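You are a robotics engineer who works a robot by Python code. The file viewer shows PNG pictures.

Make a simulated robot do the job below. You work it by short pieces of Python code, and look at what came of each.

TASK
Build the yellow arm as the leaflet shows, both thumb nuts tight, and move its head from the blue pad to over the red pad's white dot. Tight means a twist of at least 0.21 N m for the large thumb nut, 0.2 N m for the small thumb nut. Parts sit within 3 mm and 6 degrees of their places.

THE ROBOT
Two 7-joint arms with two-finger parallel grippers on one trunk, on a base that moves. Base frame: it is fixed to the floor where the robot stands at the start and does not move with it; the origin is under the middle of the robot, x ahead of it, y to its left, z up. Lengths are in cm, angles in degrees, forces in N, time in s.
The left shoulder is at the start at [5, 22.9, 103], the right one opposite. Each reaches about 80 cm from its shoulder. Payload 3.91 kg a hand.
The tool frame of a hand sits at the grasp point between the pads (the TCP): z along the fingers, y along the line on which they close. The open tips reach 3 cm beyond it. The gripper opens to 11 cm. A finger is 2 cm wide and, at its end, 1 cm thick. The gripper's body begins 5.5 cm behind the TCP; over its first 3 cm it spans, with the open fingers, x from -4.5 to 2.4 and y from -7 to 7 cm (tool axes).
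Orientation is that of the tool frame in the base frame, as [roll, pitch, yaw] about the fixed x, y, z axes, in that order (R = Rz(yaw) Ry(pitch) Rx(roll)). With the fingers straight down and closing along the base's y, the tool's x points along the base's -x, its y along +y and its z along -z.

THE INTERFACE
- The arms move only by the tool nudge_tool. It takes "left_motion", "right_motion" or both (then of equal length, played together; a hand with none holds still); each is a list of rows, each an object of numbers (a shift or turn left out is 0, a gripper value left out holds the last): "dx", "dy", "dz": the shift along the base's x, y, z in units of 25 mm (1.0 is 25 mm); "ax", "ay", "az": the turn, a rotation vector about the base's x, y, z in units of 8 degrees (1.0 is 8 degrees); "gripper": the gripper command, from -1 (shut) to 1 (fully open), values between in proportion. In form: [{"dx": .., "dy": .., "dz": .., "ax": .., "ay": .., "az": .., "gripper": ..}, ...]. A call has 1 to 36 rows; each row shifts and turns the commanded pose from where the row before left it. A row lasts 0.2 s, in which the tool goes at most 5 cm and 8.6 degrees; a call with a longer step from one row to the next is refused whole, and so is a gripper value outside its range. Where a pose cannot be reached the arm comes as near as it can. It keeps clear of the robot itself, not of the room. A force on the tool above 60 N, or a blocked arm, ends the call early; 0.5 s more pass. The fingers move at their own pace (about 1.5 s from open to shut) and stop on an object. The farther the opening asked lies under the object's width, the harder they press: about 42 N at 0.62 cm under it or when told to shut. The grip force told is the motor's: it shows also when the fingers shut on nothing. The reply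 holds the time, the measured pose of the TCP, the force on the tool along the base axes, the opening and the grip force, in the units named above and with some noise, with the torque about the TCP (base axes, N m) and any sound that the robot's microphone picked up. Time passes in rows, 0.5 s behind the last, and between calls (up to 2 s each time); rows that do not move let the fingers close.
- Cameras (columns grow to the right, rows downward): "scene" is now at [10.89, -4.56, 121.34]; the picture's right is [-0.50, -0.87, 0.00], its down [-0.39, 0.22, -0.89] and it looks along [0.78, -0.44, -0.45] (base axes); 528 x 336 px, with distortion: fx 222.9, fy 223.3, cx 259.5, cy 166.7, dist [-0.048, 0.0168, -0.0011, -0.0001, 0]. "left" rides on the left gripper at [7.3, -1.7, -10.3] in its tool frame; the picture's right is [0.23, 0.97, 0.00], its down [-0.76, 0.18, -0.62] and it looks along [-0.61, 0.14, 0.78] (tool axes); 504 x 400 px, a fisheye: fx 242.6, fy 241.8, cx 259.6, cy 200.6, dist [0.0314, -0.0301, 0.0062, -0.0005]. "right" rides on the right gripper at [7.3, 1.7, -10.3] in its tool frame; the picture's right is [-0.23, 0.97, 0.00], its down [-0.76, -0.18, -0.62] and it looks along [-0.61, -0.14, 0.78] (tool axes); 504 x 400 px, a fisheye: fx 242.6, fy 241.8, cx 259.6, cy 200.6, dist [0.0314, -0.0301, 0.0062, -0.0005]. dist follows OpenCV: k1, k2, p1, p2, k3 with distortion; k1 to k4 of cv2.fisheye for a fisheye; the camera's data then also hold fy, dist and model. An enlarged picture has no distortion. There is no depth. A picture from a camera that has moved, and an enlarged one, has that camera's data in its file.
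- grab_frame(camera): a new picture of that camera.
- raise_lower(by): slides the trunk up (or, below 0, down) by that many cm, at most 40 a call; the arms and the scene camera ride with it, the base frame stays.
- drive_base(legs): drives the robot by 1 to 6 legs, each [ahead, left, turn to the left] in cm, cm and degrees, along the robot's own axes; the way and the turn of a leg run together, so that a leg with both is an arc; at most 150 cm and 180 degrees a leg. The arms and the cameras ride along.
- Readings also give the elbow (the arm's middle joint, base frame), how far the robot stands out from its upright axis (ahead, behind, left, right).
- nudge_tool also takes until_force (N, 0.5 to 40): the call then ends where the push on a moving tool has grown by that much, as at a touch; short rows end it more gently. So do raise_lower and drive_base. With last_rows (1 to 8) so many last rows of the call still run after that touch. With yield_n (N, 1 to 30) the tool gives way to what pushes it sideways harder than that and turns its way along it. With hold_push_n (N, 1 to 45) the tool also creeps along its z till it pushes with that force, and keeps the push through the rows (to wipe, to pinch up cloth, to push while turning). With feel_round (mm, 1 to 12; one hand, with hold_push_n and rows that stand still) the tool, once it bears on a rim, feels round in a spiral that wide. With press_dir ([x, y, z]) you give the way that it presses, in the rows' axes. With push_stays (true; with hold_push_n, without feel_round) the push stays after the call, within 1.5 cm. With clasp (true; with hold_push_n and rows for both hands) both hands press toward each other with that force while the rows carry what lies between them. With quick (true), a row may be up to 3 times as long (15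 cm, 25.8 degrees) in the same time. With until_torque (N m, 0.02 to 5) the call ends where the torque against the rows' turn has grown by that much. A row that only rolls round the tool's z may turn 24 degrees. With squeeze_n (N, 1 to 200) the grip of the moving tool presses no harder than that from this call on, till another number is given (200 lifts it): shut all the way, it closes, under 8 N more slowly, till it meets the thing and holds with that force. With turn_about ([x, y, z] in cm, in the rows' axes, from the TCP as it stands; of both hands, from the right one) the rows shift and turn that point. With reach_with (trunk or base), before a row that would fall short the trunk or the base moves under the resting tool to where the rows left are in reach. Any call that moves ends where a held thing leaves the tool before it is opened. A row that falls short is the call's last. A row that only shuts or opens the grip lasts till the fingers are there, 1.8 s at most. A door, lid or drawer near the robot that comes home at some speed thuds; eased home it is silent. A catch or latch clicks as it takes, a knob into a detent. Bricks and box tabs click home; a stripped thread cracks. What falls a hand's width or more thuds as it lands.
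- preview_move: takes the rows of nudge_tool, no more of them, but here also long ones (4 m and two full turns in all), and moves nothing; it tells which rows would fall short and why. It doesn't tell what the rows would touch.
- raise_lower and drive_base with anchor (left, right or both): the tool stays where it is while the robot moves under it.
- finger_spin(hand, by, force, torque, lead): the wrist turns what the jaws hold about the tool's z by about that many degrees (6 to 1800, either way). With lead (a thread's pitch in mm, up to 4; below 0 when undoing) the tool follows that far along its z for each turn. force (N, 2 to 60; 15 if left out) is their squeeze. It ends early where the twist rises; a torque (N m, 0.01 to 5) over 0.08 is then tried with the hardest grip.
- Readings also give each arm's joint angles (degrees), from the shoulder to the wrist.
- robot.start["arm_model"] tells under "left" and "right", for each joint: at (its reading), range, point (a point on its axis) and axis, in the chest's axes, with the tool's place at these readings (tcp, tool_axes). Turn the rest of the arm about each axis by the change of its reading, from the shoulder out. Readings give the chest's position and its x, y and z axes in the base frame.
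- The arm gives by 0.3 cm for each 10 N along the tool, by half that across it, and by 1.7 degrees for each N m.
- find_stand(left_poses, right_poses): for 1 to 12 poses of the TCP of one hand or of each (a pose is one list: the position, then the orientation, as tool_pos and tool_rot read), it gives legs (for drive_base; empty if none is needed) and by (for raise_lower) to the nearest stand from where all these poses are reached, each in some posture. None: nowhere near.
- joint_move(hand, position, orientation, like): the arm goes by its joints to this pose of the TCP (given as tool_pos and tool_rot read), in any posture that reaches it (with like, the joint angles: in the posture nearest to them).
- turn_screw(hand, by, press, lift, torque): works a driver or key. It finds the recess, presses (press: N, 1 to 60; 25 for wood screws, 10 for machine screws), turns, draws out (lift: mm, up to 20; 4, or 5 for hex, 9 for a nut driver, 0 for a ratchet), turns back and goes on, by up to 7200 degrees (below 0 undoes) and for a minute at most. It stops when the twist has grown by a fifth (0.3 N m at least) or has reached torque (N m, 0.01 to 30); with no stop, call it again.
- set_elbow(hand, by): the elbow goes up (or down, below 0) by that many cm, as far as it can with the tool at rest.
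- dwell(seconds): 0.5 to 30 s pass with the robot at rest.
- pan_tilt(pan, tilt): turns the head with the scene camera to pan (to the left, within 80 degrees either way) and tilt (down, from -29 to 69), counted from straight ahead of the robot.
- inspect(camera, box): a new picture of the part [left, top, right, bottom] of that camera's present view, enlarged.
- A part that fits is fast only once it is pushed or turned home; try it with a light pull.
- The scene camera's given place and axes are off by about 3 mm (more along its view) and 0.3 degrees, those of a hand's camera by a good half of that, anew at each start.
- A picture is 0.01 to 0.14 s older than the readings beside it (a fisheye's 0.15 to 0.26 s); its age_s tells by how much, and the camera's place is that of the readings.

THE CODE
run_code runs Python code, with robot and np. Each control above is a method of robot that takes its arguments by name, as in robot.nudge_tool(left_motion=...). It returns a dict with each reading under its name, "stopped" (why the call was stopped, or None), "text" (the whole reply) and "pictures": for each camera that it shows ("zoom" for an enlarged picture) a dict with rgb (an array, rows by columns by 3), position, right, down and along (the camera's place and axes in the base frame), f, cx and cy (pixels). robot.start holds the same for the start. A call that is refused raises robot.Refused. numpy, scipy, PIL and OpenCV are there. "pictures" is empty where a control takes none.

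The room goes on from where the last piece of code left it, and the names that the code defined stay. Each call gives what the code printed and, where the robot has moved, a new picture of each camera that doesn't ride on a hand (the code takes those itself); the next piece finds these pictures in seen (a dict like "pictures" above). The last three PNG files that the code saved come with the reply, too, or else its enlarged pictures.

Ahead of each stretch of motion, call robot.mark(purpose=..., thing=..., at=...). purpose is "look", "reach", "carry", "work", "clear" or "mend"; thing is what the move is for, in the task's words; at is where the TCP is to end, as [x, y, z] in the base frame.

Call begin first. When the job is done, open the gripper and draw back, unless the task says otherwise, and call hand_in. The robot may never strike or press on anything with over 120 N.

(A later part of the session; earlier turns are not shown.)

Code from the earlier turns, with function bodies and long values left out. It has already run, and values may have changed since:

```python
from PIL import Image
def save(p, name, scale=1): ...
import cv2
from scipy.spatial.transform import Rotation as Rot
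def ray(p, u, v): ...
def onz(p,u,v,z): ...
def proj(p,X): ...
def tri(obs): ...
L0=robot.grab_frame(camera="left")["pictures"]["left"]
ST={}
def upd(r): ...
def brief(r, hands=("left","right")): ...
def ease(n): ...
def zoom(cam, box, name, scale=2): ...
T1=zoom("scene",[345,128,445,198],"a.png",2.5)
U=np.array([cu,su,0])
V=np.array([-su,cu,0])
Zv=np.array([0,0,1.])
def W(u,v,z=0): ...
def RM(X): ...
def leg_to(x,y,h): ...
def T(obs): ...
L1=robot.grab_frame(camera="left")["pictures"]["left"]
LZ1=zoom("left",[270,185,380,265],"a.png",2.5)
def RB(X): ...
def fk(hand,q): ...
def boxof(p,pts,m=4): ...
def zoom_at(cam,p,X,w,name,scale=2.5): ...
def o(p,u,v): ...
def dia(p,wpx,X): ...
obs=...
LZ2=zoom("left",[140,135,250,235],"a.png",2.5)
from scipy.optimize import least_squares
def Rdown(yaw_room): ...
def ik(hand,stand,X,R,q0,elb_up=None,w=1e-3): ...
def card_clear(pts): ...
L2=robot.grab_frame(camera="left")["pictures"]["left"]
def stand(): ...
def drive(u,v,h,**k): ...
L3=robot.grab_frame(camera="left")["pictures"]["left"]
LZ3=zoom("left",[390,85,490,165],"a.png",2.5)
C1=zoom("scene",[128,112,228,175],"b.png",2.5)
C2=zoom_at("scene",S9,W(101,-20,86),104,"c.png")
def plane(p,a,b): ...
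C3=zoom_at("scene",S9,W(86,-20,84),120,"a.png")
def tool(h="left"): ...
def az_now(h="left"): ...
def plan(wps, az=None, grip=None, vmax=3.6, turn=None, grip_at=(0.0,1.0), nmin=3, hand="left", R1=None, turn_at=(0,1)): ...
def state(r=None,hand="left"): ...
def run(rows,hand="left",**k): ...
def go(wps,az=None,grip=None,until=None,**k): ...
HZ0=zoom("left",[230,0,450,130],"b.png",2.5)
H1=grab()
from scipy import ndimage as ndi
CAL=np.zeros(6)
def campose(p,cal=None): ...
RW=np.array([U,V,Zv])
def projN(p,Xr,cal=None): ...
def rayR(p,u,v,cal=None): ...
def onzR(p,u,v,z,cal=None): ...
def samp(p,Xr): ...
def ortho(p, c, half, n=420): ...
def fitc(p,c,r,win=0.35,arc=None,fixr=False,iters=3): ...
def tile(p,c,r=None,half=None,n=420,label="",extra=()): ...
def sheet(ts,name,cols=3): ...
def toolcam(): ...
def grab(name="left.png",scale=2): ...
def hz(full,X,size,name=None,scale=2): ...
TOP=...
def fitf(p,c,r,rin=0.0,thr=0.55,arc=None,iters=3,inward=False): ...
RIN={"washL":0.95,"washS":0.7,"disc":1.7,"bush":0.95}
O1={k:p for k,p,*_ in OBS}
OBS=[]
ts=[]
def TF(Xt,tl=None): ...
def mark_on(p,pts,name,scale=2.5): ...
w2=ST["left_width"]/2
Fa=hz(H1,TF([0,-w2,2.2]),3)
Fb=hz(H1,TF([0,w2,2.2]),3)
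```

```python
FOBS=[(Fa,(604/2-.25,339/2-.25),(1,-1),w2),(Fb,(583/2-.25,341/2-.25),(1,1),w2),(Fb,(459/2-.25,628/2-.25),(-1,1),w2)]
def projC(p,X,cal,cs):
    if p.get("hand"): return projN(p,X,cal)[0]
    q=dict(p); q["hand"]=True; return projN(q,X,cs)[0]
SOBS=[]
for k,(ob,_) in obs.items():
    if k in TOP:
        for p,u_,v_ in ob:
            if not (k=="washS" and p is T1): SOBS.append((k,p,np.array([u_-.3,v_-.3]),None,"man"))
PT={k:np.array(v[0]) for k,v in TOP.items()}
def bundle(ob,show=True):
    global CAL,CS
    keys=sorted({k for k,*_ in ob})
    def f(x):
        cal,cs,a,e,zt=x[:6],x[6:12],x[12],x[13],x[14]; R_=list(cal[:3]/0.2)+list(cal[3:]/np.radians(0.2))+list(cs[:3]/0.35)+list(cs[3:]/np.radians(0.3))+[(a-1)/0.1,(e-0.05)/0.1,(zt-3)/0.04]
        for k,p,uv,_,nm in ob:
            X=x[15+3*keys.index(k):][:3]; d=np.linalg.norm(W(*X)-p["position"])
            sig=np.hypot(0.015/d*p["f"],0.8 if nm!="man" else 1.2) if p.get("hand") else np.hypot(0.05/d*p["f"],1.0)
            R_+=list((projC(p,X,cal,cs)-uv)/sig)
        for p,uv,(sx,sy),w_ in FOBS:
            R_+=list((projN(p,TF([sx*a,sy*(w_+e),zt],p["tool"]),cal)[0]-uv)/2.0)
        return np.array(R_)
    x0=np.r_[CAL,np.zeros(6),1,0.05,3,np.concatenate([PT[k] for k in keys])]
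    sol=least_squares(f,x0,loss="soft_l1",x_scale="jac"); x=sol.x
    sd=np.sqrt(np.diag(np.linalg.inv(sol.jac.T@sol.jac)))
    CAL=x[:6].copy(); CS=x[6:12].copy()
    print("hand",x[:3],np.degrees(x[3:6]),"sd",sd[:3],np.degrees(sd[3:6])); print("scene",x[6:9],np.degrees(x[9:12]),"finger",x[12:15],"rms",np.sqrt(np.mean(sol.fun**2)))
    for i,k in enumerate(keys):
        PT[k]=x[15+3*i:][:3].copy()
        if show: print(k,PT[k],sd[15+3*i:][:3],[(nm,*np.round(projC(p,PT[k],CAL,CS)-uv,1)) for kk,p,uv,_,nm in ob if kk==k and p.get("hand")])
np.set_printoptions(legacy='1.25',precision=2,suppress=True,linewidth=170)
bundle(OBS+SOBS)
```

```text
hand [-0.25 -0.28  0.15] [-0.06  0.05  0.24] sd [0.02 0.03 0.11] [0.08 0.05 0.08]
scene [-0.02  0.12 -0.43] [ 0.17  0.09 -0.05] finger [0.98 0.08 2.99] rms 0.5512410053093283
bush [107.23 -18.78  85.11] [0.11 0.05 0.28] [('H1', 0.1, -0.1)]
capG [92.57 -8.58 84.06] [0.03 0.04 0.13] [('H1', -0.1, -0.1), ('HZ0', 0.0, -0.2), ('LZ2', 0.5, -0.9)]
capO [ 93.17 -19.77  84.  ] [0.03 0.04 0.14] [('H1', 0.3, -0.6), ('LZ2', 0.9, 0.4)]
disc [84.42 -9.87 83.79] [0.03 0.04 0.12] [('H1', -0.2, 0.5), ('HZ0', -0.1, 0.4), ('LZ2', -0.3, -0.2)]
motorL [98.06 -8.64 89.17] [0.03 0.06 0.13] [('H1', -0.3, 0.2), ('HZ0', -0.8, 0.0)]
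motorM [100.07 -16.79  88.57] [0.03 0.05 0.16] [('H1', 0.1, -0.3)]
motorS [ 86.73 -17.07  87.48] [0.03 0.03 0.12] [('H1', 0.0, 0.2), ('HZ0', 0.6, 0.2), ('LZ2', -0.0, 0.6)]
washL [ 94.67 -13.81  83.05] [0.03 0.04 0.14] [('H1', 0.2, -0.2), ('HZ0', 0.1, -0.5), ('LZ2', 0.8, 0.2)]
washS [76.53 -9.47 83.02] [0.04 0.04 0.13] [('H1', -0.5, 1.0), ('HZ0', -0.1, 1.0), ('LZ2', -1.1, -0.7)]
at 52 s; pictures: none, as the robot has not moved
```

```python
c=PT["motorL"]
r=go([(c[0],c[1],94.5)],az=305,grip=5.2)
H2=grab()
ts=[]
RAD={"motorL":1.31,"motorM":1.0,"motorS":0.7,"capG":1.47,"capO":1.15,"washL":1.36,"washS":0.97,"disc":2.68,"bush":1.28}
def look(full,k,add=True,nm="",**kw):
    p=hz(full,PT[k],3.2*RAD[k]); cc,rr,q=fitf(p,PT[k],RAD[k],RIN.get(k,0),**kw); print(k,cc,"r %.3f q %.2f"%(rr,q),"off",cc-PT[k])
    if add and q>0.6: OBS.append((k,p,projN(p,cc)[0],rr,nm))
    return p,cc,rr,q
for k in ("motorL","motorM","capG","washL","disc","motorS"):
    p,cc,rr,q=look(H2,k,nm="H2"); ts.append(tile(p,cc,rr,label=k,n=300))
sheet(ts,"a.png")
bundle(OBS+SOBS)
```

```text
t 54.3 tcp [98.31 -8.4  94.46] az -54.9 tilt 0.3 w 5.24 g 0.0 F [-0.1  -0.35  0.6 ] M [ 0.01 -0.01 -0.01]
    j [63.4, 83.3, -87.9, 87.8, -92.1, 65.5, 12.1] elb [ 85.9  16.  126.2] card 16.2 stand [ 34.1  -0.3 -62.  128.4]
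  >> left joints allow a turn about the tool's z of: [180.0, -160.0]
  >> stops so far: 1
motorL [97.8  -8.37 89.17] r 0.860 q 0.31 off [-0.25  0.27  0.  ]
motorM [100.12 -16.82  88.57] r 0.989 q 1.00 off [ 0.05 -0.04  0.  ]
capG [92.65 -8.62 84.06] r 1.423 q 0.54 off [ 0.08 -0.05  0.  ]
washL [ 94.73 -13.85  83.05] r 1.358 q 1.00 off [ 0.05 -0.05  0.  ]
disc [84.48 -9.96 83.79] r 2.653 q 0.58 off [ 0.05 -0.08  0.  ]
motorS [ 86.72 -17.15  87.48] r 0.700 q 0.92 off [-0.01 -0.08  0.  ]
hand [-0.26 -0.28  0.15] [-0.05  0.03  0.27] sd [0.02 0.03 0.09] [0.06 0.04 0.07]
scene [-0.03  0.06 -0.43] [ 0.13  0.1  -0.04] finger [0.97 0.08 2.99] rms 0.6782097894014721
bush [107.25 -18.78  85.09] [0.1  0.04 0.23] [('H1', 0.1, -0.1)]
capG [92.58 -8.58 84.05] [0.03 0.03 0.1 ] [('H1', 0.0, -0.3), ('HZ0', 0.0, -0.2), ('LZ2', 0.8, -0.6)]
capO [ 93.17 -19.77  83.98] [0.03 0.03 0.11] [('H1', 0.3, -0.7), ('LZ2', 1.2, 0.6)]
disc [84.43 -9.87 83.78] [0.03 0.03 0.1 ] [('H1', -0.1, 0.3), ('HZ0', -0.1, 0.3), ('LZ2', 0.0, 0.1)]
motorL [98.07 -8.64 89.17] [0.03 0.04 0.1 ] [('H1', -0.2, 0.1), ('HZ0', -0.7, -0.1)]
motorM [100.1  -16.81  88.53] [0.03 0.04 0.08] [('H1', -0.5, -2.2), ('H2', -0.1, 1.0)]
motorS [ 86.75 -17.09  87.5 ] [0.03 0.03 0.09] [('H1', 0.3, -1.1), ('HZ0', 0.8, 0.3), ('LZ2', -0.1, 1.2), ('H2', -1.8, 0.8)]
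washL [ 94.7  -13.83  83.01] [0.02 0.03 0.09] [('H1', -0.2, -2.0), ('HZ0', 0.1, -0.2), ('LZ2', 0.8, 0.3), ('H2', -0.2, 1.2)]
washS [76.54 -9.47 83.01] [0.04 0.03 0.1 ] [('H1', -0.4, 0.7), ('HZ0', -0.1, 1.0), ('LZ2', -0.8, -0.5)]
at 54 s; pictures: scene, left.png, a.png
```

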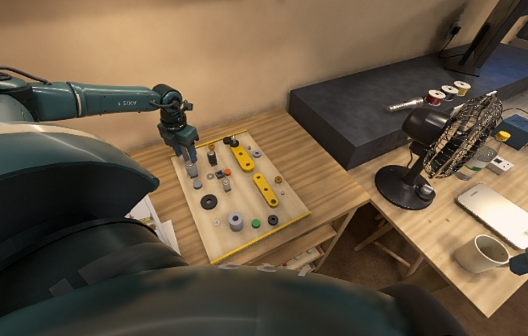

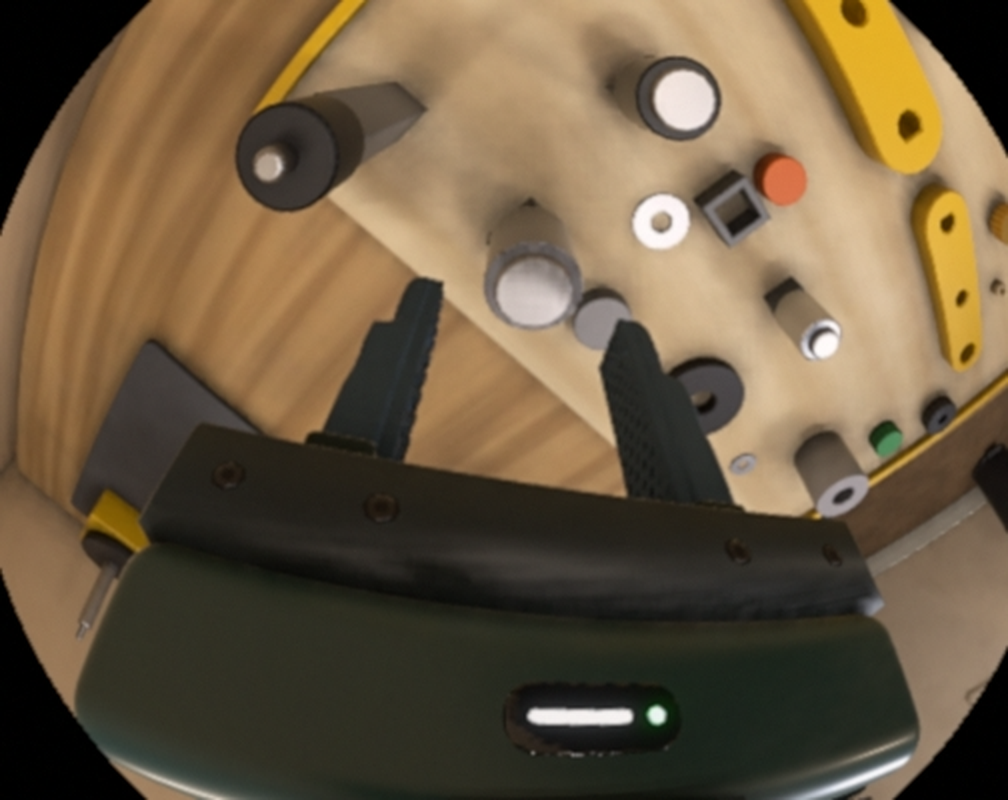

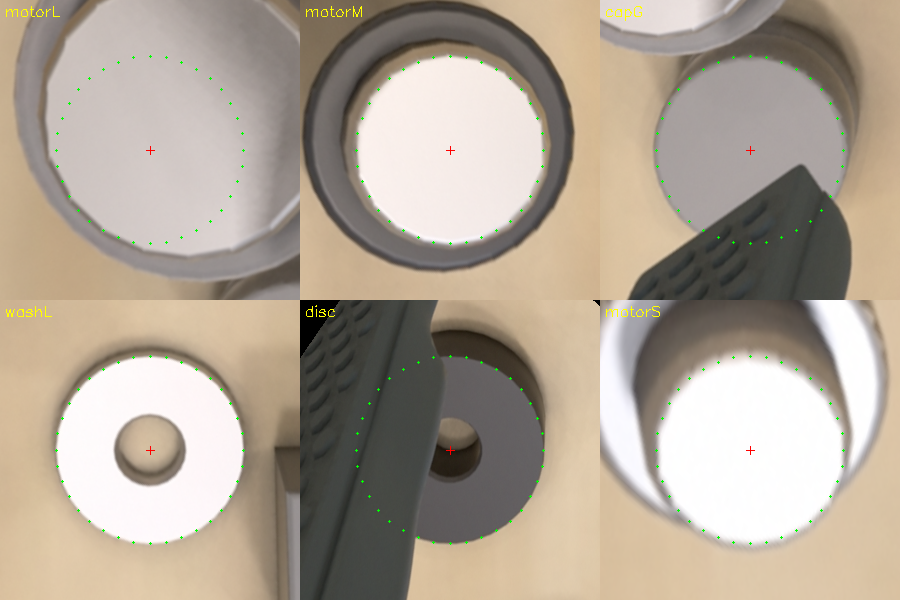

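```python
print(RM(H1["position"]), [RM(p["position"]) for p in list(O1.values())[:3]], RM(Fa["position"]))
print(RM(H2["position"]))
r=robot.grab_frame(camera="left"); print(r.keys(), r["text"]); print(RM(r["pictures"]["left"]["position"]))
p,R=tool(); print(RM(p+R@np.array([7.3,-1.7,-10.3])))
p=hz(H2,PT["motorL"],5); cc,rr,q=fitc(p,PT["motorL"],1.31,win=0.12); print(cc,rr,q); sheet([tile(p,cc,rr,n=500)],"a.png")
```

```text
[ 96.49 -18.35 111.64] [array([ 96.49, -18.35, 111.64]), array([ 96.49, -18.35, 111.64]), array([ 96.49, -18.35, 111.64])] [ 96.49 -18.35 111.64]
[103.8  -13.3  104.78]
dict_keys(['stopped', 'text', 'taken', 'pictures']) taken
[103.8  -13.3  104.78]
[103.91 -13.35 104.78]
[98.12 -8.7  89.17] 1.2925428519383684 0.9777777777777777
at 54 s; pictures: a.png
```

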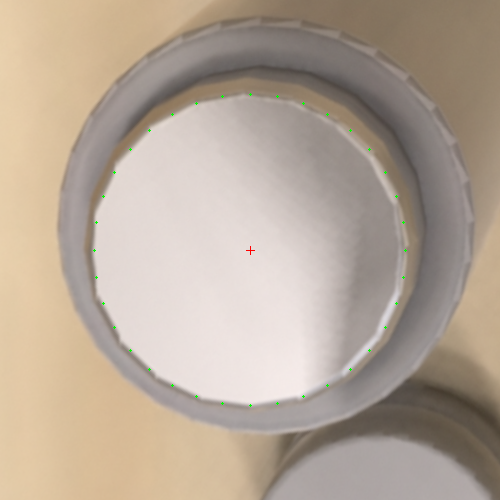

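```python
def rel(p,tl):
    Rc=np.array([p["right"],p["down"],p["along"]]).T
    return tl[1].T@(p["position"]-tl[0]), tl[1].T@Rc
t0=(np.array(robot.start["left_tool_pos"]),Rot.from_euler("xyz",robot.start["left_tool_rot"],degrees=True).as_matrix())
t1=(np.array([52.9,-23.42,138.38]),Rot.from_euler("xyz",[179.9,-0.1,162.6],degrees=True).as_matrix())
t2=(np.array([52.95,-23.47,143.21]),Rot.from_euler("xyz",[179.9,-0.1,162.6],degrees=True).as_matrix())
t3=(np.array([56.13,-41.34,143.27]),Rot.from_euler("xyz",[180,0,127.6],degrees=True).as_matrix())
for p,tl in ((L0,t0),(L1,t1),(L2,t2),(L3,t3),(H1,Fa["tool"]),(H2,tool())):
    a,b=rel(p,tl); print(a, np.degrees(Rot.from_matrix(b).as_rotvec()))
print([k for k in dir(robot) if not k.startswith("_")])
```

```text
[  7.37  -1.58 -10.33] [-32.61 -25.73  73.76]
[  7.16  -1.64 -10.21] [-32.45 -25.94  73.81]
[  7.18  -1.69 -10.32] [-32.44 -25.91  73.73]
[  7.22  -1.74 -10.36] [-32.46 -25.85  73.76]
[  7.12  -1.63 -10.36] [-32.29 -25.78  73.73]
[  7.2   -1.64 -10.3 ] [-32.52 -25.89  73.68]
['Refused', 'start']
at 54 s; pictures: none, as the robot has not moved
```

```python
C0=np.array([7.26,-1.67,-10.3]); RC0=Rot.from_rotvec(np.radians([-32.46,-25.87,73.75])).as_matrix()
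def toolc(p):
    Rc=Rot.from_matrix(np.array([p["right"],p["down"],p["along"]]).T).as_matrix(); R=Rc@RC0.T
    return np.array(p["position"])-R@C0, R
_tc={}
def toolr(h="left"):
    return np.array(ST[h+"_tool_pos"],float), Rot.from_euler("xyz",ST[h+"_tool_rot"],degrees=True).as_matrix()
def tool(h="left"):
    if h!="left": return toolr(h)
    if _tc.get("t")!=ST["clock"]:
        _tc["v"]=toolc(robot.grab_frame(camera="left")["pictures"]["left"]); _tc["t"]=ST["clock"]
    return _tc["v"]
for p in (Fa,Fb): p["tool"]=toolc(p)
p=hz(H2,PT["motorL"],5); cc,rr,q=fitc(p,PT["motorL"],1.31,win=0.12); OBS.append(("motorL",p,projN(p,cc)[0],rr,"H2"))
bundle(OBS+SOBS)
c=onzR(p,*projN(p,fitc(p,PT["motorL"],1.31,win=0.12)[0])[0],PT["motorL"][2]); print(c)
state()
r=go([(c[0],c[1],92.5),(c[0],c[1],89.3)],az=305,vmax=1.5,until=10)
```

```text
hand [-0.27 -0.16  0.04] [-0.03  0.05  0.27] sd [0.03 0.03 0.08] [0.06 0.05 0.07]
scene [-0.02  0.05 -0.51] [ 0.2   0.09 -0.07] finger [0.99 0.11 3.  ] rms 0.7199021807867575
bush [107.24 -18.77  85.27] [0.1  0.04 0.23] [('H1', 0.1, -0.1)]
capG [92.58 -8.56 84.21] [0.03 0.03 0.09] [('H1', 0.0, -0.3), ('HZ0', 0.0, -0.3), ('LZ2', 0.8, -0.5)]
capO [ 93.17 -19.75  84.14] [0.03 0.03 0.11] [('H1', 0.3, -0.7), ('LZ2', 1.2, 0.7)]
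disc [84.43 -9.86 83.93] [0.03 0.03 0.09] [('H1', -0.1, 0.2), ('HZ0', -0.2, 0.3), ('LZ2', 0.1, 0.1)]
motorL [98.08 -8.64 89.3 ] [0.03 0.03 0.08] [('H1', -0.5, -1.7), ('HZ0', -0.8, 0.2), ('H2', -0.8, 2.9)]
motorM [100.1 -16.8  88.7] [0.03 0.04 0.08] [('H1', -0.4, -2.0), ('H2', -0.2, 0.9)]
motorS [ 86.74 -17.07  87.66] [0.03 0.03 0.08] [('H1', 0.5, -1.0), ('HZ0', 0.7, 0.2), ('LZ2', -0.0, 1.3), ('H2', -2.1, 0.6)]
washL [ 94.7  -13.82  83.17] [0.03 0.03 0.08] [('H1', -0.1, -1.9), ('HZ0', 0.1, -0.3), ('LZ2', 0.7, 0.5), ('H2', -0.3, 0.9)]
washS [76.54 -9.46 83.17] [0.04 0.03 0.1 ] [('H1', -0.4, 0.7), ('HZ0', -0.1, 0.9), ('LZ2', -0.8, -0.4)]
[98.1  -8.68 89.3 ]
t 54.3 tcp [98.24 -8.37 94.47] az -54.8 tilt 0.3 w 5.24 g 0.0 F [-0.1  -0.35  0.6 ] M [ 0.01 -0.01 -0.01]
    j [63.4, 83.3, -87.9, 87.8, -92.1, 65.5, 12.1] elb [ 85.9  16.  126.2] card 16.2 stand [ 34.1  -0.3 -62.  128.4]
t 56.8 tcp [98.01 -8.7  89.42] az -55.0 tilt 0.3 w 5.24 g 0.0 F [-0.2  -0.37  0.1 ] M [ 0.02 -0.    0.02]
    j [62.1, 78.3, -94.5, 82.8, -92.2, 58.1, 12.5] elb [ 86.3  13.7 124.3] card 14.1 stand [ 34.1  -0.3 -62.  128.4]
  >> left joints allow a turn about the tool's z of: [180.0, -160.0]
  >> stops so far: 1
at 57 s; pictures: scene, 133_zoom.png
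```

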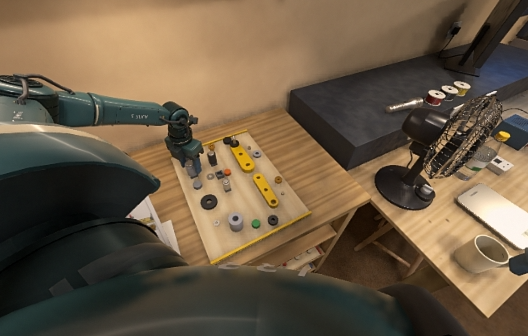

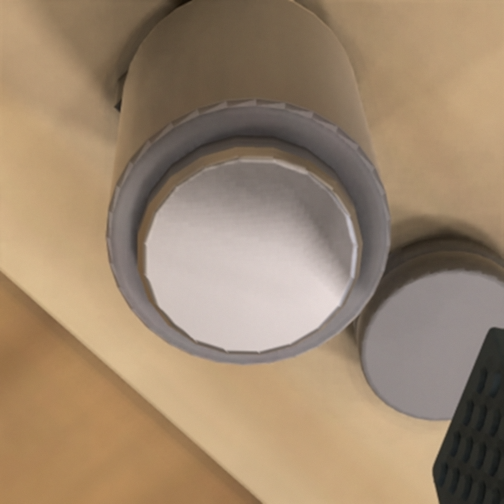

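```python
H3=grab(None)
p=hz(H3,PT["motorL"],5); cc,rr,q=fitc(p,PT["motorL"],1.3,win=0.15); print(cc,rr,q); OBS.append(("motorL",p,projN(p,cc)[0],rr,"H3"))
t_=[tile(p,cc,rr,n=400)]
def grip(w,**k):
    r=upd(robot.nudge_tool(left_motion=[{"gripper":float(np.clip(w/5.5-1,-1,1))}],**k)); state(r); return r
r=grip(0)
H4=grab()
p=hz(H4,PT["motorL"],5); cc,rr,q=fitc(p,PT["motorL"],1.3,win=0.2); print(cc,rr,q)
def inTool(Xr):
    p,R=tool(); return R.T@(W(*Xr)-p)
print("in tool",inTool(cc))
sheet(t_+[tile(p,cc,rr,n=400)],"a.png")
```

```text
[98.27 -8.68 89.3 ] 1.2956635570080033 0.7555555555555555
t 57.5 tcp [98.03 -8.68 89.42] az -55.0 tilt 0.3 w 3.46 g 41.6 F [0.51 0.05 0.  ] M [-0.02 -0.02  0.02]
    j [62.1, 78.3, -94.4, 82.8, -92.2, 58.1, 12.5] elb [ 86.3  13.7 124.3] card 14.1 stand [ 34.1  -0.3 -62.  128.4]
  >> left joints allow a turn about the tool's z of: [180.0, -160.0]
  >> stops so far: 1
[98.03 -8.63 89.3 ] 1.319547089952546 0.6333333333333333
in tool [-0.04 -0.03  0.12]
at 58 s; pictures: scene, left.png, a.png
```

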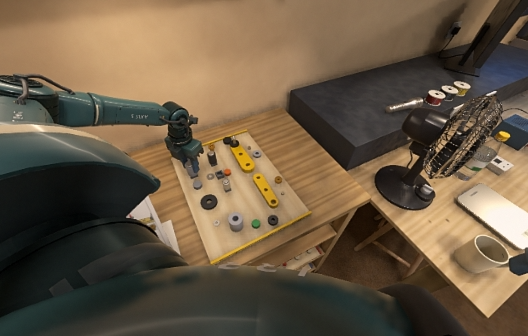

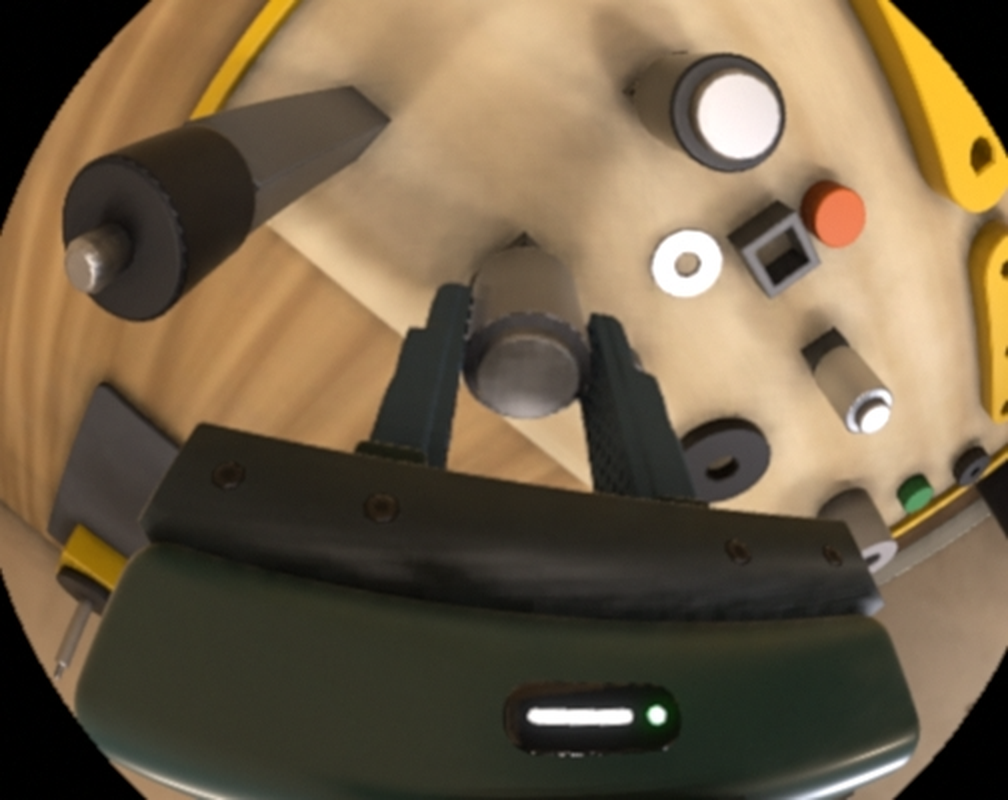

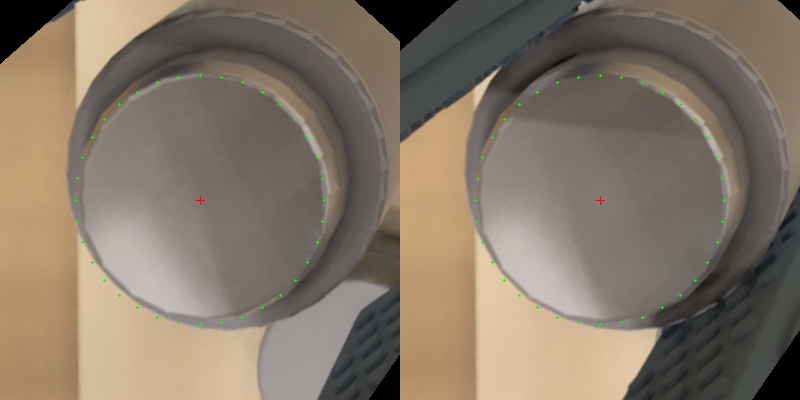

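```python
save(p,"a.png",2); print({k:v for k,v in p.items() if k not in('rgb','tool')})
print(RM(toolr()[0]), RM(tool()[0]), ST["left_tool_rot"], Rot.from_matrix(tool()[1]).as_euler("xyz",degrees=True))
ts=[]
for k in ("motorM","washL","capO","motorS"):
    p_,cc,rr,q=look(H4,k,nm="H4"); ts.append(tile(p_,cc,rr,label=k,n=300))
sheet(ts,"b.png",4)
```

```text
{'position': array([ 95.08, -43.23,  99.71]), 'right': array([-0.86, -0.52, -0.01]), 'down': array([-0.41,  0.67,  0.62]), 'along': array([-0.32,  0.54, -0.78]), 'f': 1249.3, 'cx': 233.2, 'cy': 306.8, 'age_s': 0.237, 'hand': True}
[97.95 -8.63 89.46] [98.03 -8.68 89.42] [-179.7, 0.2, -71.8] [-179.75    0.15  -71.92]
motorM [100.1  -16.83  88.7 ] r 0.997 q 0.93 off [ 0.   -0.04  0.  ]
washL [ 94.72 -13.79  83.17] r 1.366 q 1.00 off [0.03 0.03 0.  ]
capO [ 93.09 -19.79  84.14] r 1.144 q 0.80 off [-0.08 -0.03  0.  ]
motorS [ 86.61 -17.01  87.66] r 0.703 q 0.91 off [-0.13  0.06  0.  ]
at 58 s; pictures: a.png, b.png
```

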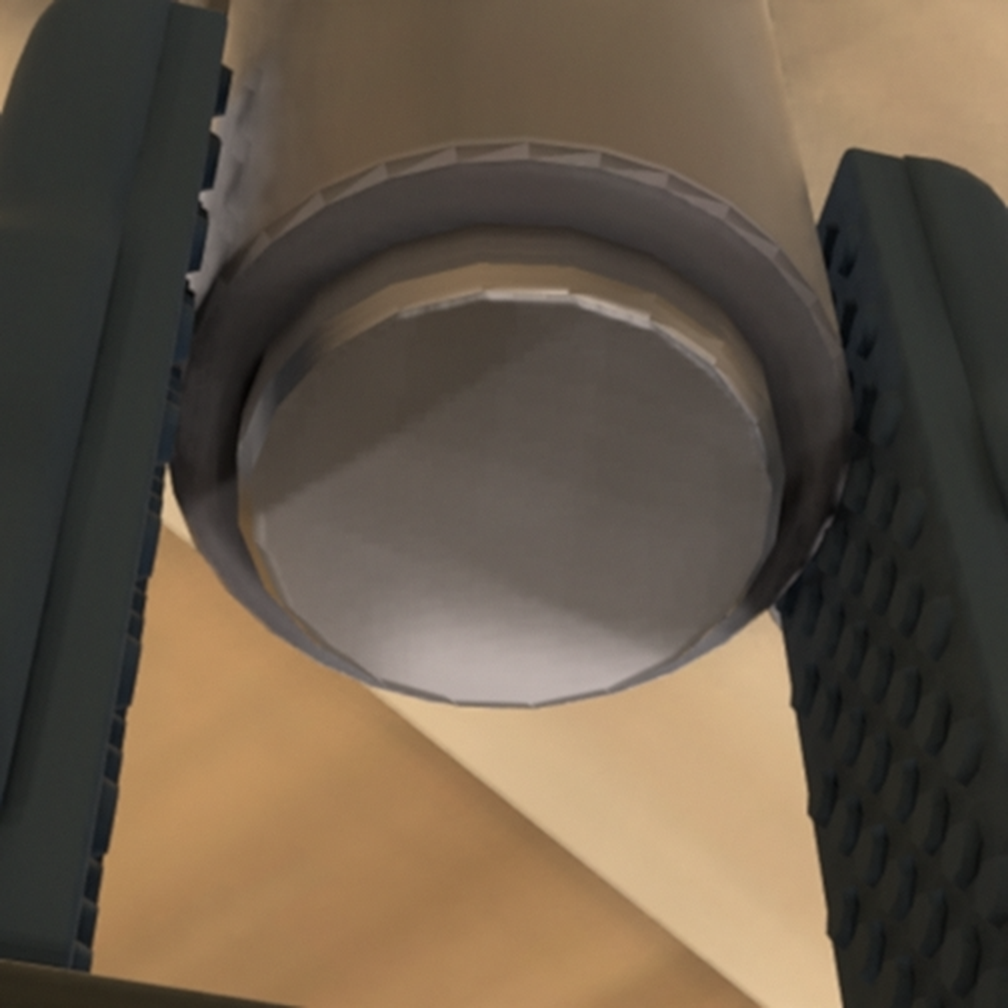

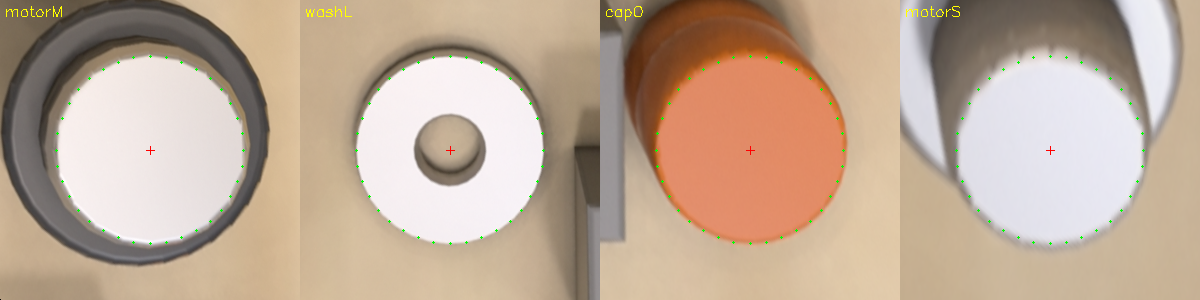

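```python
def circ(c,r,n=48): a=np.linspace(0,2*np.pi,n,endpoint=False); return np.array(c)+np.column_stack([r*np.cos(a),r*np.sin(a),0*a])
def over(p,circles,name,scale=2.5,gamma=0.7,pts=()):
    im=np.array(Image.fromarray(p["rgb"]).resize((int(p["rgb"].shape[1]*scale),int(p["rgb"].shape[0]*scale)),Image.LANCZOS)); im=(255*(im/255.)**gamma).astype(np.uint8)
    cols=[(0,255,0),(255,0,0),(0,200,255),(255,0,255),(255,255,0)]
    for i,(c,r) in enumerate(circles):
        for u,v in (projN(p,circ(c,r))+0.5)*scale-0.5: cv2.circle(im,(int(round(u)),int(round(v))),2,cols[i%5],-1)
    for X in pts:
        u,v=(projN(p,X)[0]+0.5)*scale-0.5; cv2.drawMarker(im,(int(u),int(v)),(255,0,0),cv2.MARKER_CROSS,14)
    Image.fromarray(im).save(name)
p=hz(H4,(98.05,-8.66,87),6.5)
over(p,[((98.05,-8.66,89.3),1.3),((98.05,-8.66,88.75),1.75),((98.05,-8.66,84.3),1.75)],"a.png")
```

```text
at 58 s; pictures: a.png
```

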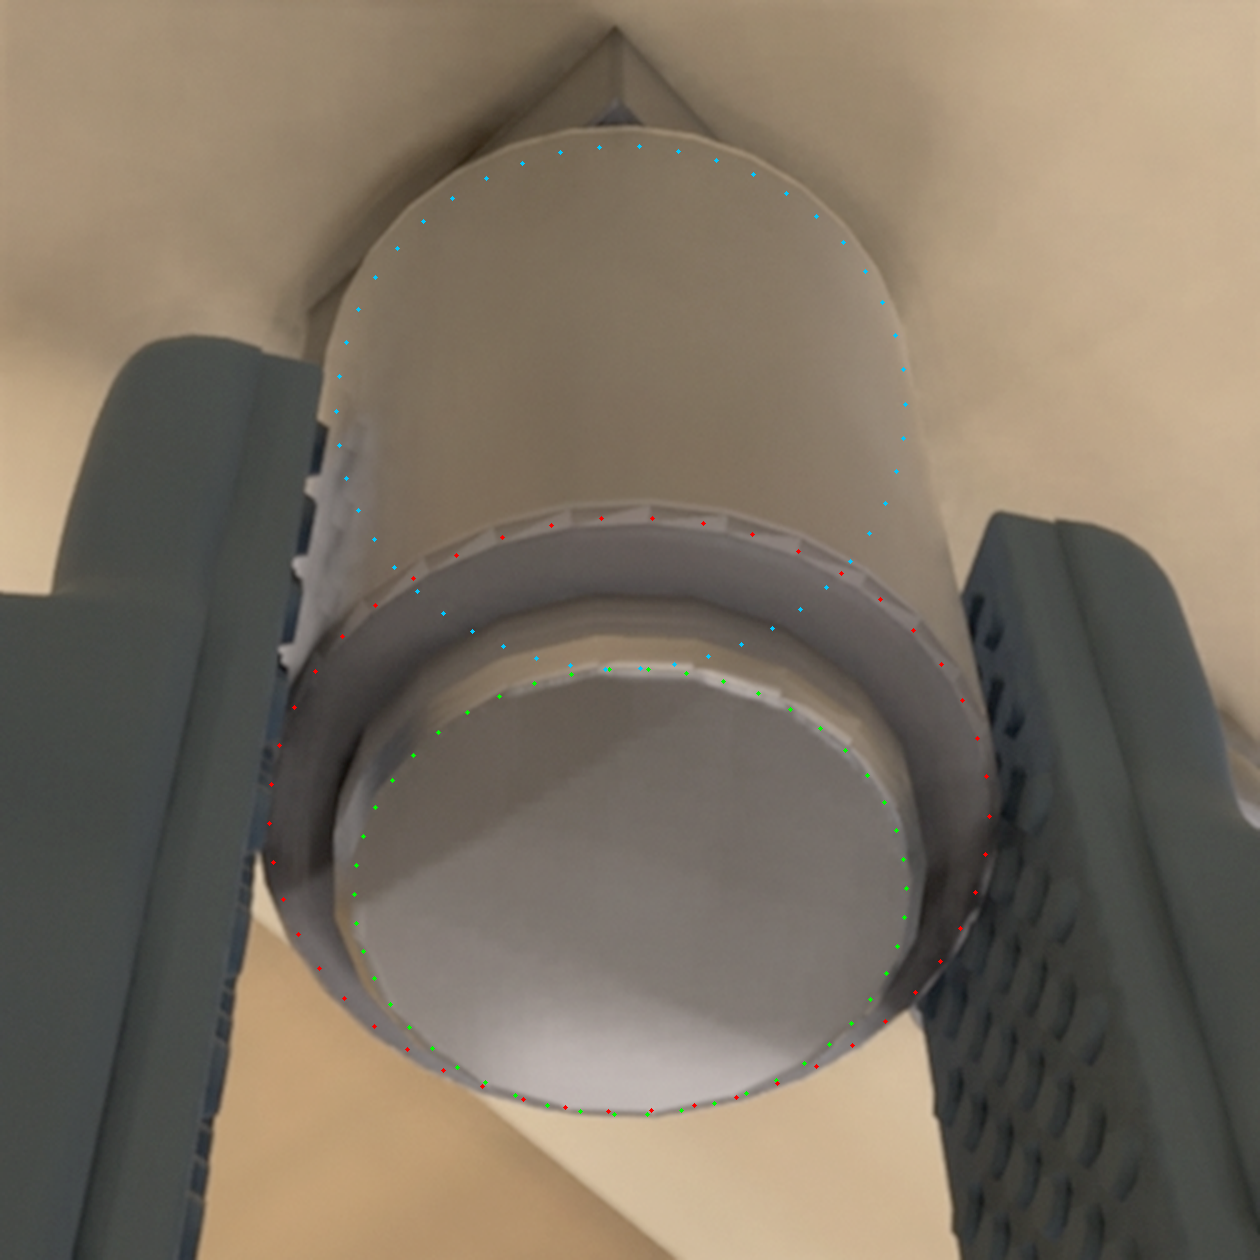

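```python
robot.mark(purpose="carry", thing="large grey motor", at=list(W(97.9,43,89.5)))
p0=RM(tool()[0])
r=go([(p0[0],p0[1],92.5),(97.5,-2,99),(97.5,18,101)],az=297,vmax=3.0)
H5=grab()
```

```text
t 61.2 tcp [ 97.62  18.01 100.69] az -63.0 tilt 0.2 w 3.46 g 41.7 F [ 0.03 -0.1  -2.  ] M [-0.05  0.   -0.01]
    j [70.9, 122.0, -99.5, 96.3, -81.8, 63.5, -29.4] elb [ 74.   31.  132.8] card 18.5 stand [ 34.1  -0.3 -62.  128.4]
  >> left joints allow a turn about the tool's z of: [140.0, -200.0]
  >> stops so far: 1
at 61 s; pictures: scene, left.png
```

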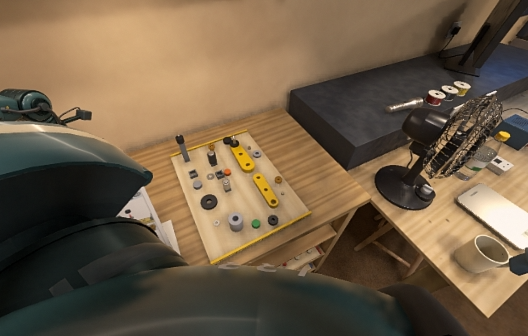

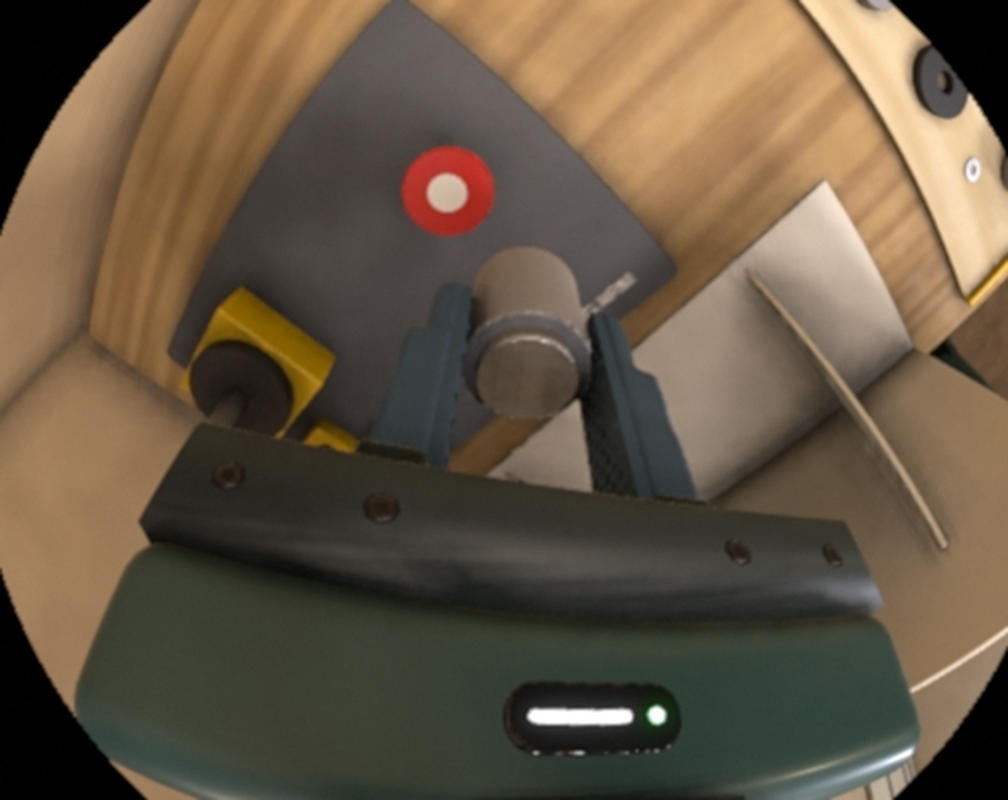

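```python
PT["red"]=np.array([101.7,18.6,89.2]); RAD["red"]=0.9
p=hz(H5,PT["red"],6); cc,rr,q=fitf(p,PT["red"],0.9); print(cc,rr,q); OBS.append(("red",p,projN(p,cc)[0],rr,"H5")); PT["red"]=cc
HZ5=hz(H5,(106.5,39,89),13,"b.png",2)
r=go([(97.6,42.8,100)],az=290,vmax=3.0)
H6=grab()
```

```text
[101.65  18.5   89.2 ] 0.9021842114640283 1.0
t 63.9 tcp [ 97.5   42.6  100.28] az -69.9 tilt 0.3 w 3.46 g 42.3 F [-0.82 -0.04 -2.4 ] M [-0.01 -0.02 -0.05]
    j [83.7, 128.6, -113.7, 56.9, -70.2, 68.5, -84.2] elb [ 70.4  33.9 129.2] card 16.4 stand [ 34.1  -0.3 -62.  128.4]
  >> left joints allow a turn about the tool's z of: [90.0, -290.0]
  >> stops so far: 1
at 64 s; pictures: scene, b.png, left.png
```

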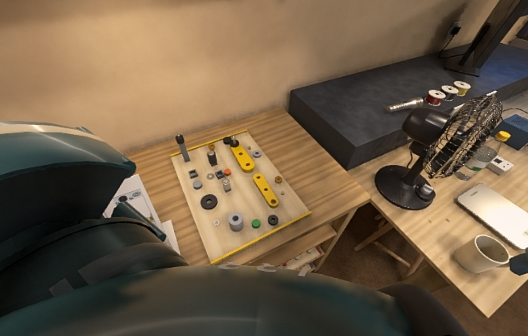

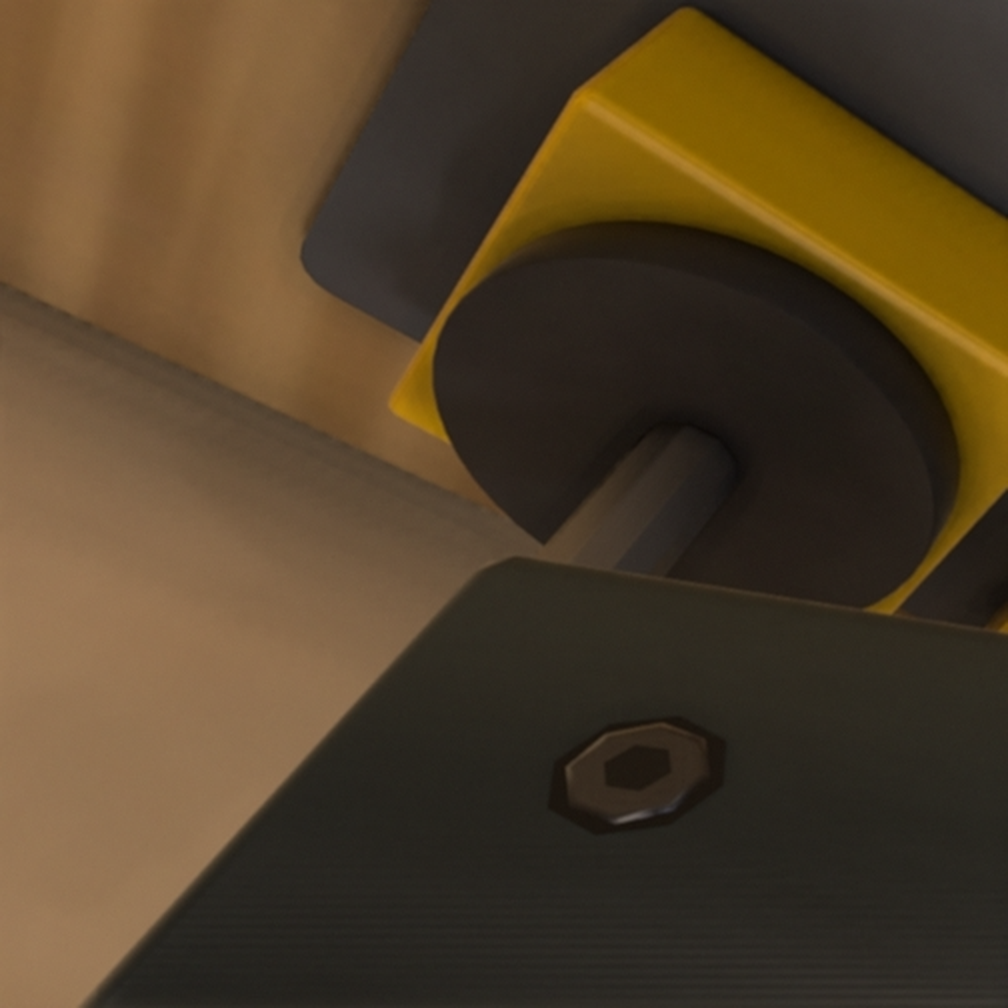

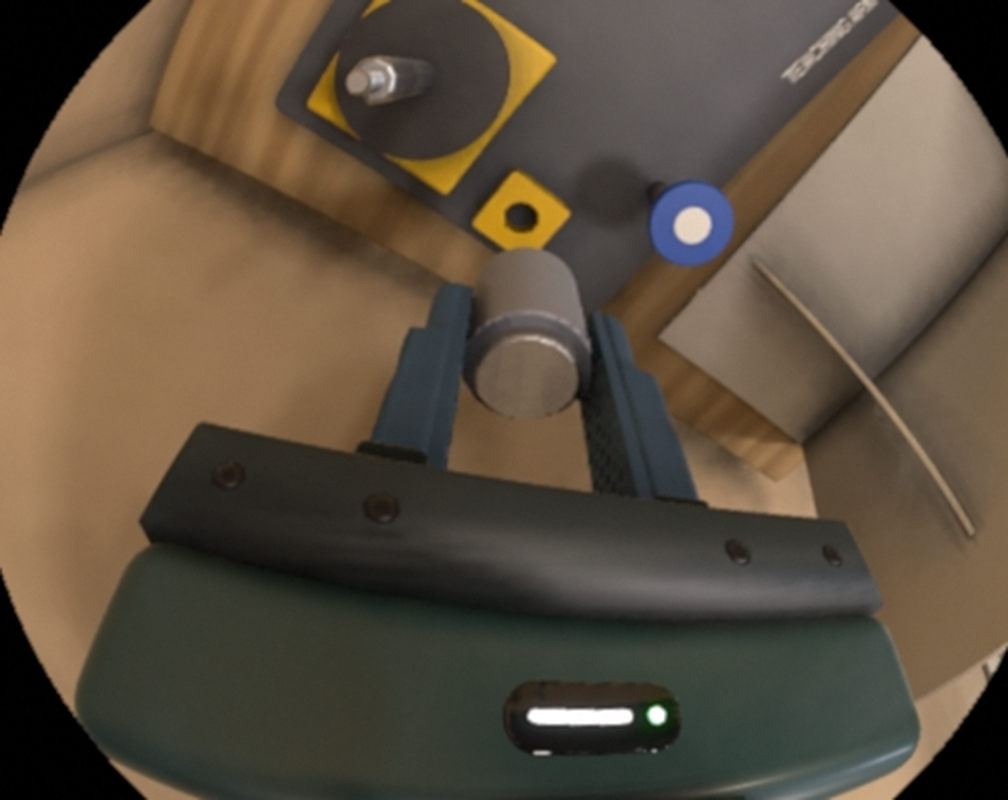

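```python
def triR(ob):
    A=np.zeros((3,3)); b=np.zeros(3); L=[]
    for p,u,v in ob:
        if p.get("hand"): o_,d=rayR(p,u,v)
        else: q=dict(p); q["hand"]=True; o_,d=rayR(q,u,v,CS)
        A_=np.eye(3)-np.outer(d,d); w=1/np.linalg.norm(o_-[100,30,88])**2; A+=w*A_; b+=w*A_@o_; L.append((o_,A_))
    X=np.linalg.solve(A,b); return X,[round(float(np.linalg.norm(M@(X-o_))),2) for o_,M in L]
SK=hz(H6,(97.6,42.8,84.3),7,"a.png",2)
PZ=hz(H6,(106.2,39,93),6,"b.png",2)
X,e=triR([(H6,521/2,217/2),o(LZ3,755,540)]); print("socket",X,e)
cc,rr,q=fitf(SK,X,0.75,rin=1.3,inward=True); print(cc,rr,q)
X,e=triR([(H6,692/2,225/2),o(LZ3,748,480)]); print("blue",X,e)
PT["blue"]=X; RAD["blue"]=0.9
p=hz(H6,X,6); cc,rr,q=fitf(p,X,0.9); print(cc,rr,q); OBS.append(("blue",p,projN(p,cc)[0],rr,"H6"))
X,e=triR([(H6,358/2,81/2),o(LZ3,836,817),o(C1,185,197),o(LZ1,931,897)]); print("post tip",X,e)
```

```text
socket [97.51 42.96 84.42] [0.03, 0.46]
[97.44 43.05 84.42] 0.9951461535686034 0.8111111111111111
blue [91.75 37.45 89.42] [0.03, 0.49]
[91.68 37.47 89.42] 0.892212878453378 1.0
post tip [105.7   38.75  96.22] [0.08, 0.39, 0.21, 0.53]
at 64 s; pictures: a.png, b.png
```

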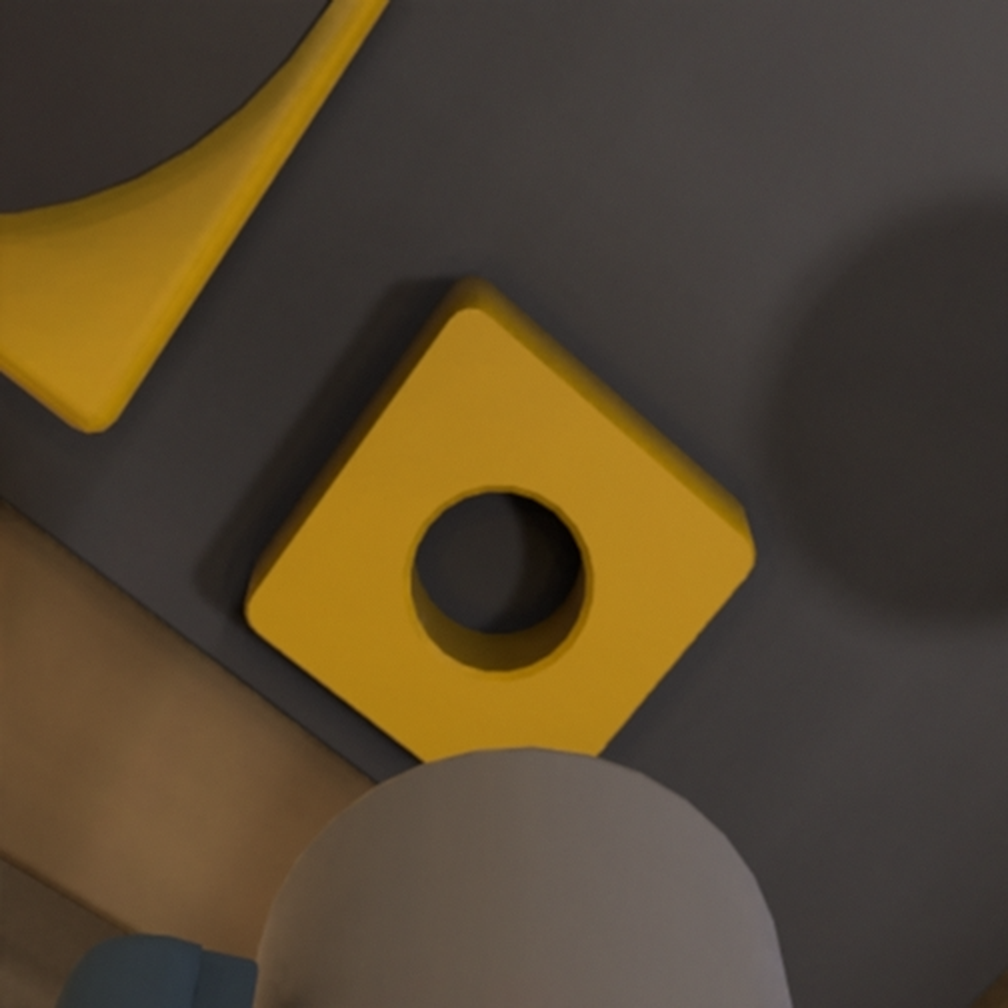

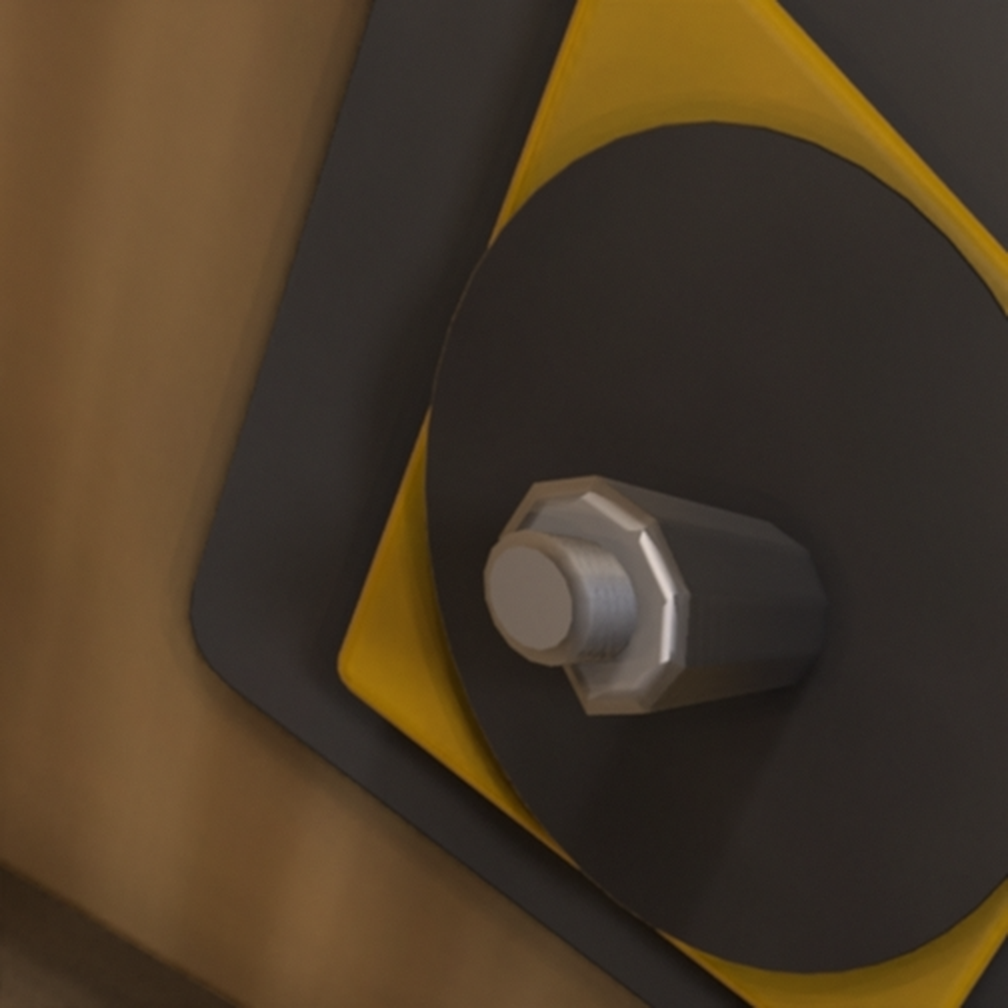

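```python
cc,rr,q=fitc(SK,onzR(SK,502/2,579/2,84.35),0.85,win=0.1); print(cc,rr,q); PT["socket"]=cc
p=hz(H6,TF([0,0,0.12]),5); ct,rr,q=fitc(p,TF([-0.02,0,0.12]),1.3,win=0.1); print("held",inTool(ct),rr,q)
r=go([(cc[0],cc[1],96),(cc[0],cc[1],91.6)],az=290,vmax=2.5)
H7=grab()
```

```text
[97.44 43.06 84.35] 0.9096676555127642 1.0
held [-0.03 -0.04  0.12] 1.3134622523833603 0.8333333333333334
t 65.6 tcp [97.43 43.11 91.58] az -70.0 tilt 0.2 w 3.46 g 41.7 F [ 0.   0.  -1.4] M [-0.03 -0.04  0.01]
    j [103.4, 124.6, -131.8, 44.5, -72.6, 63.0, -89.2] elb [ 72.7  32.3 123.5] card 9.7 stand [ 34.1  -0.3 -62.  128.4]
  >> left joints allow a turn about the tool's z of: [80.0, -270.0]
  >> stops so far: 1
at 66 s; pictures: scene, left.png
```

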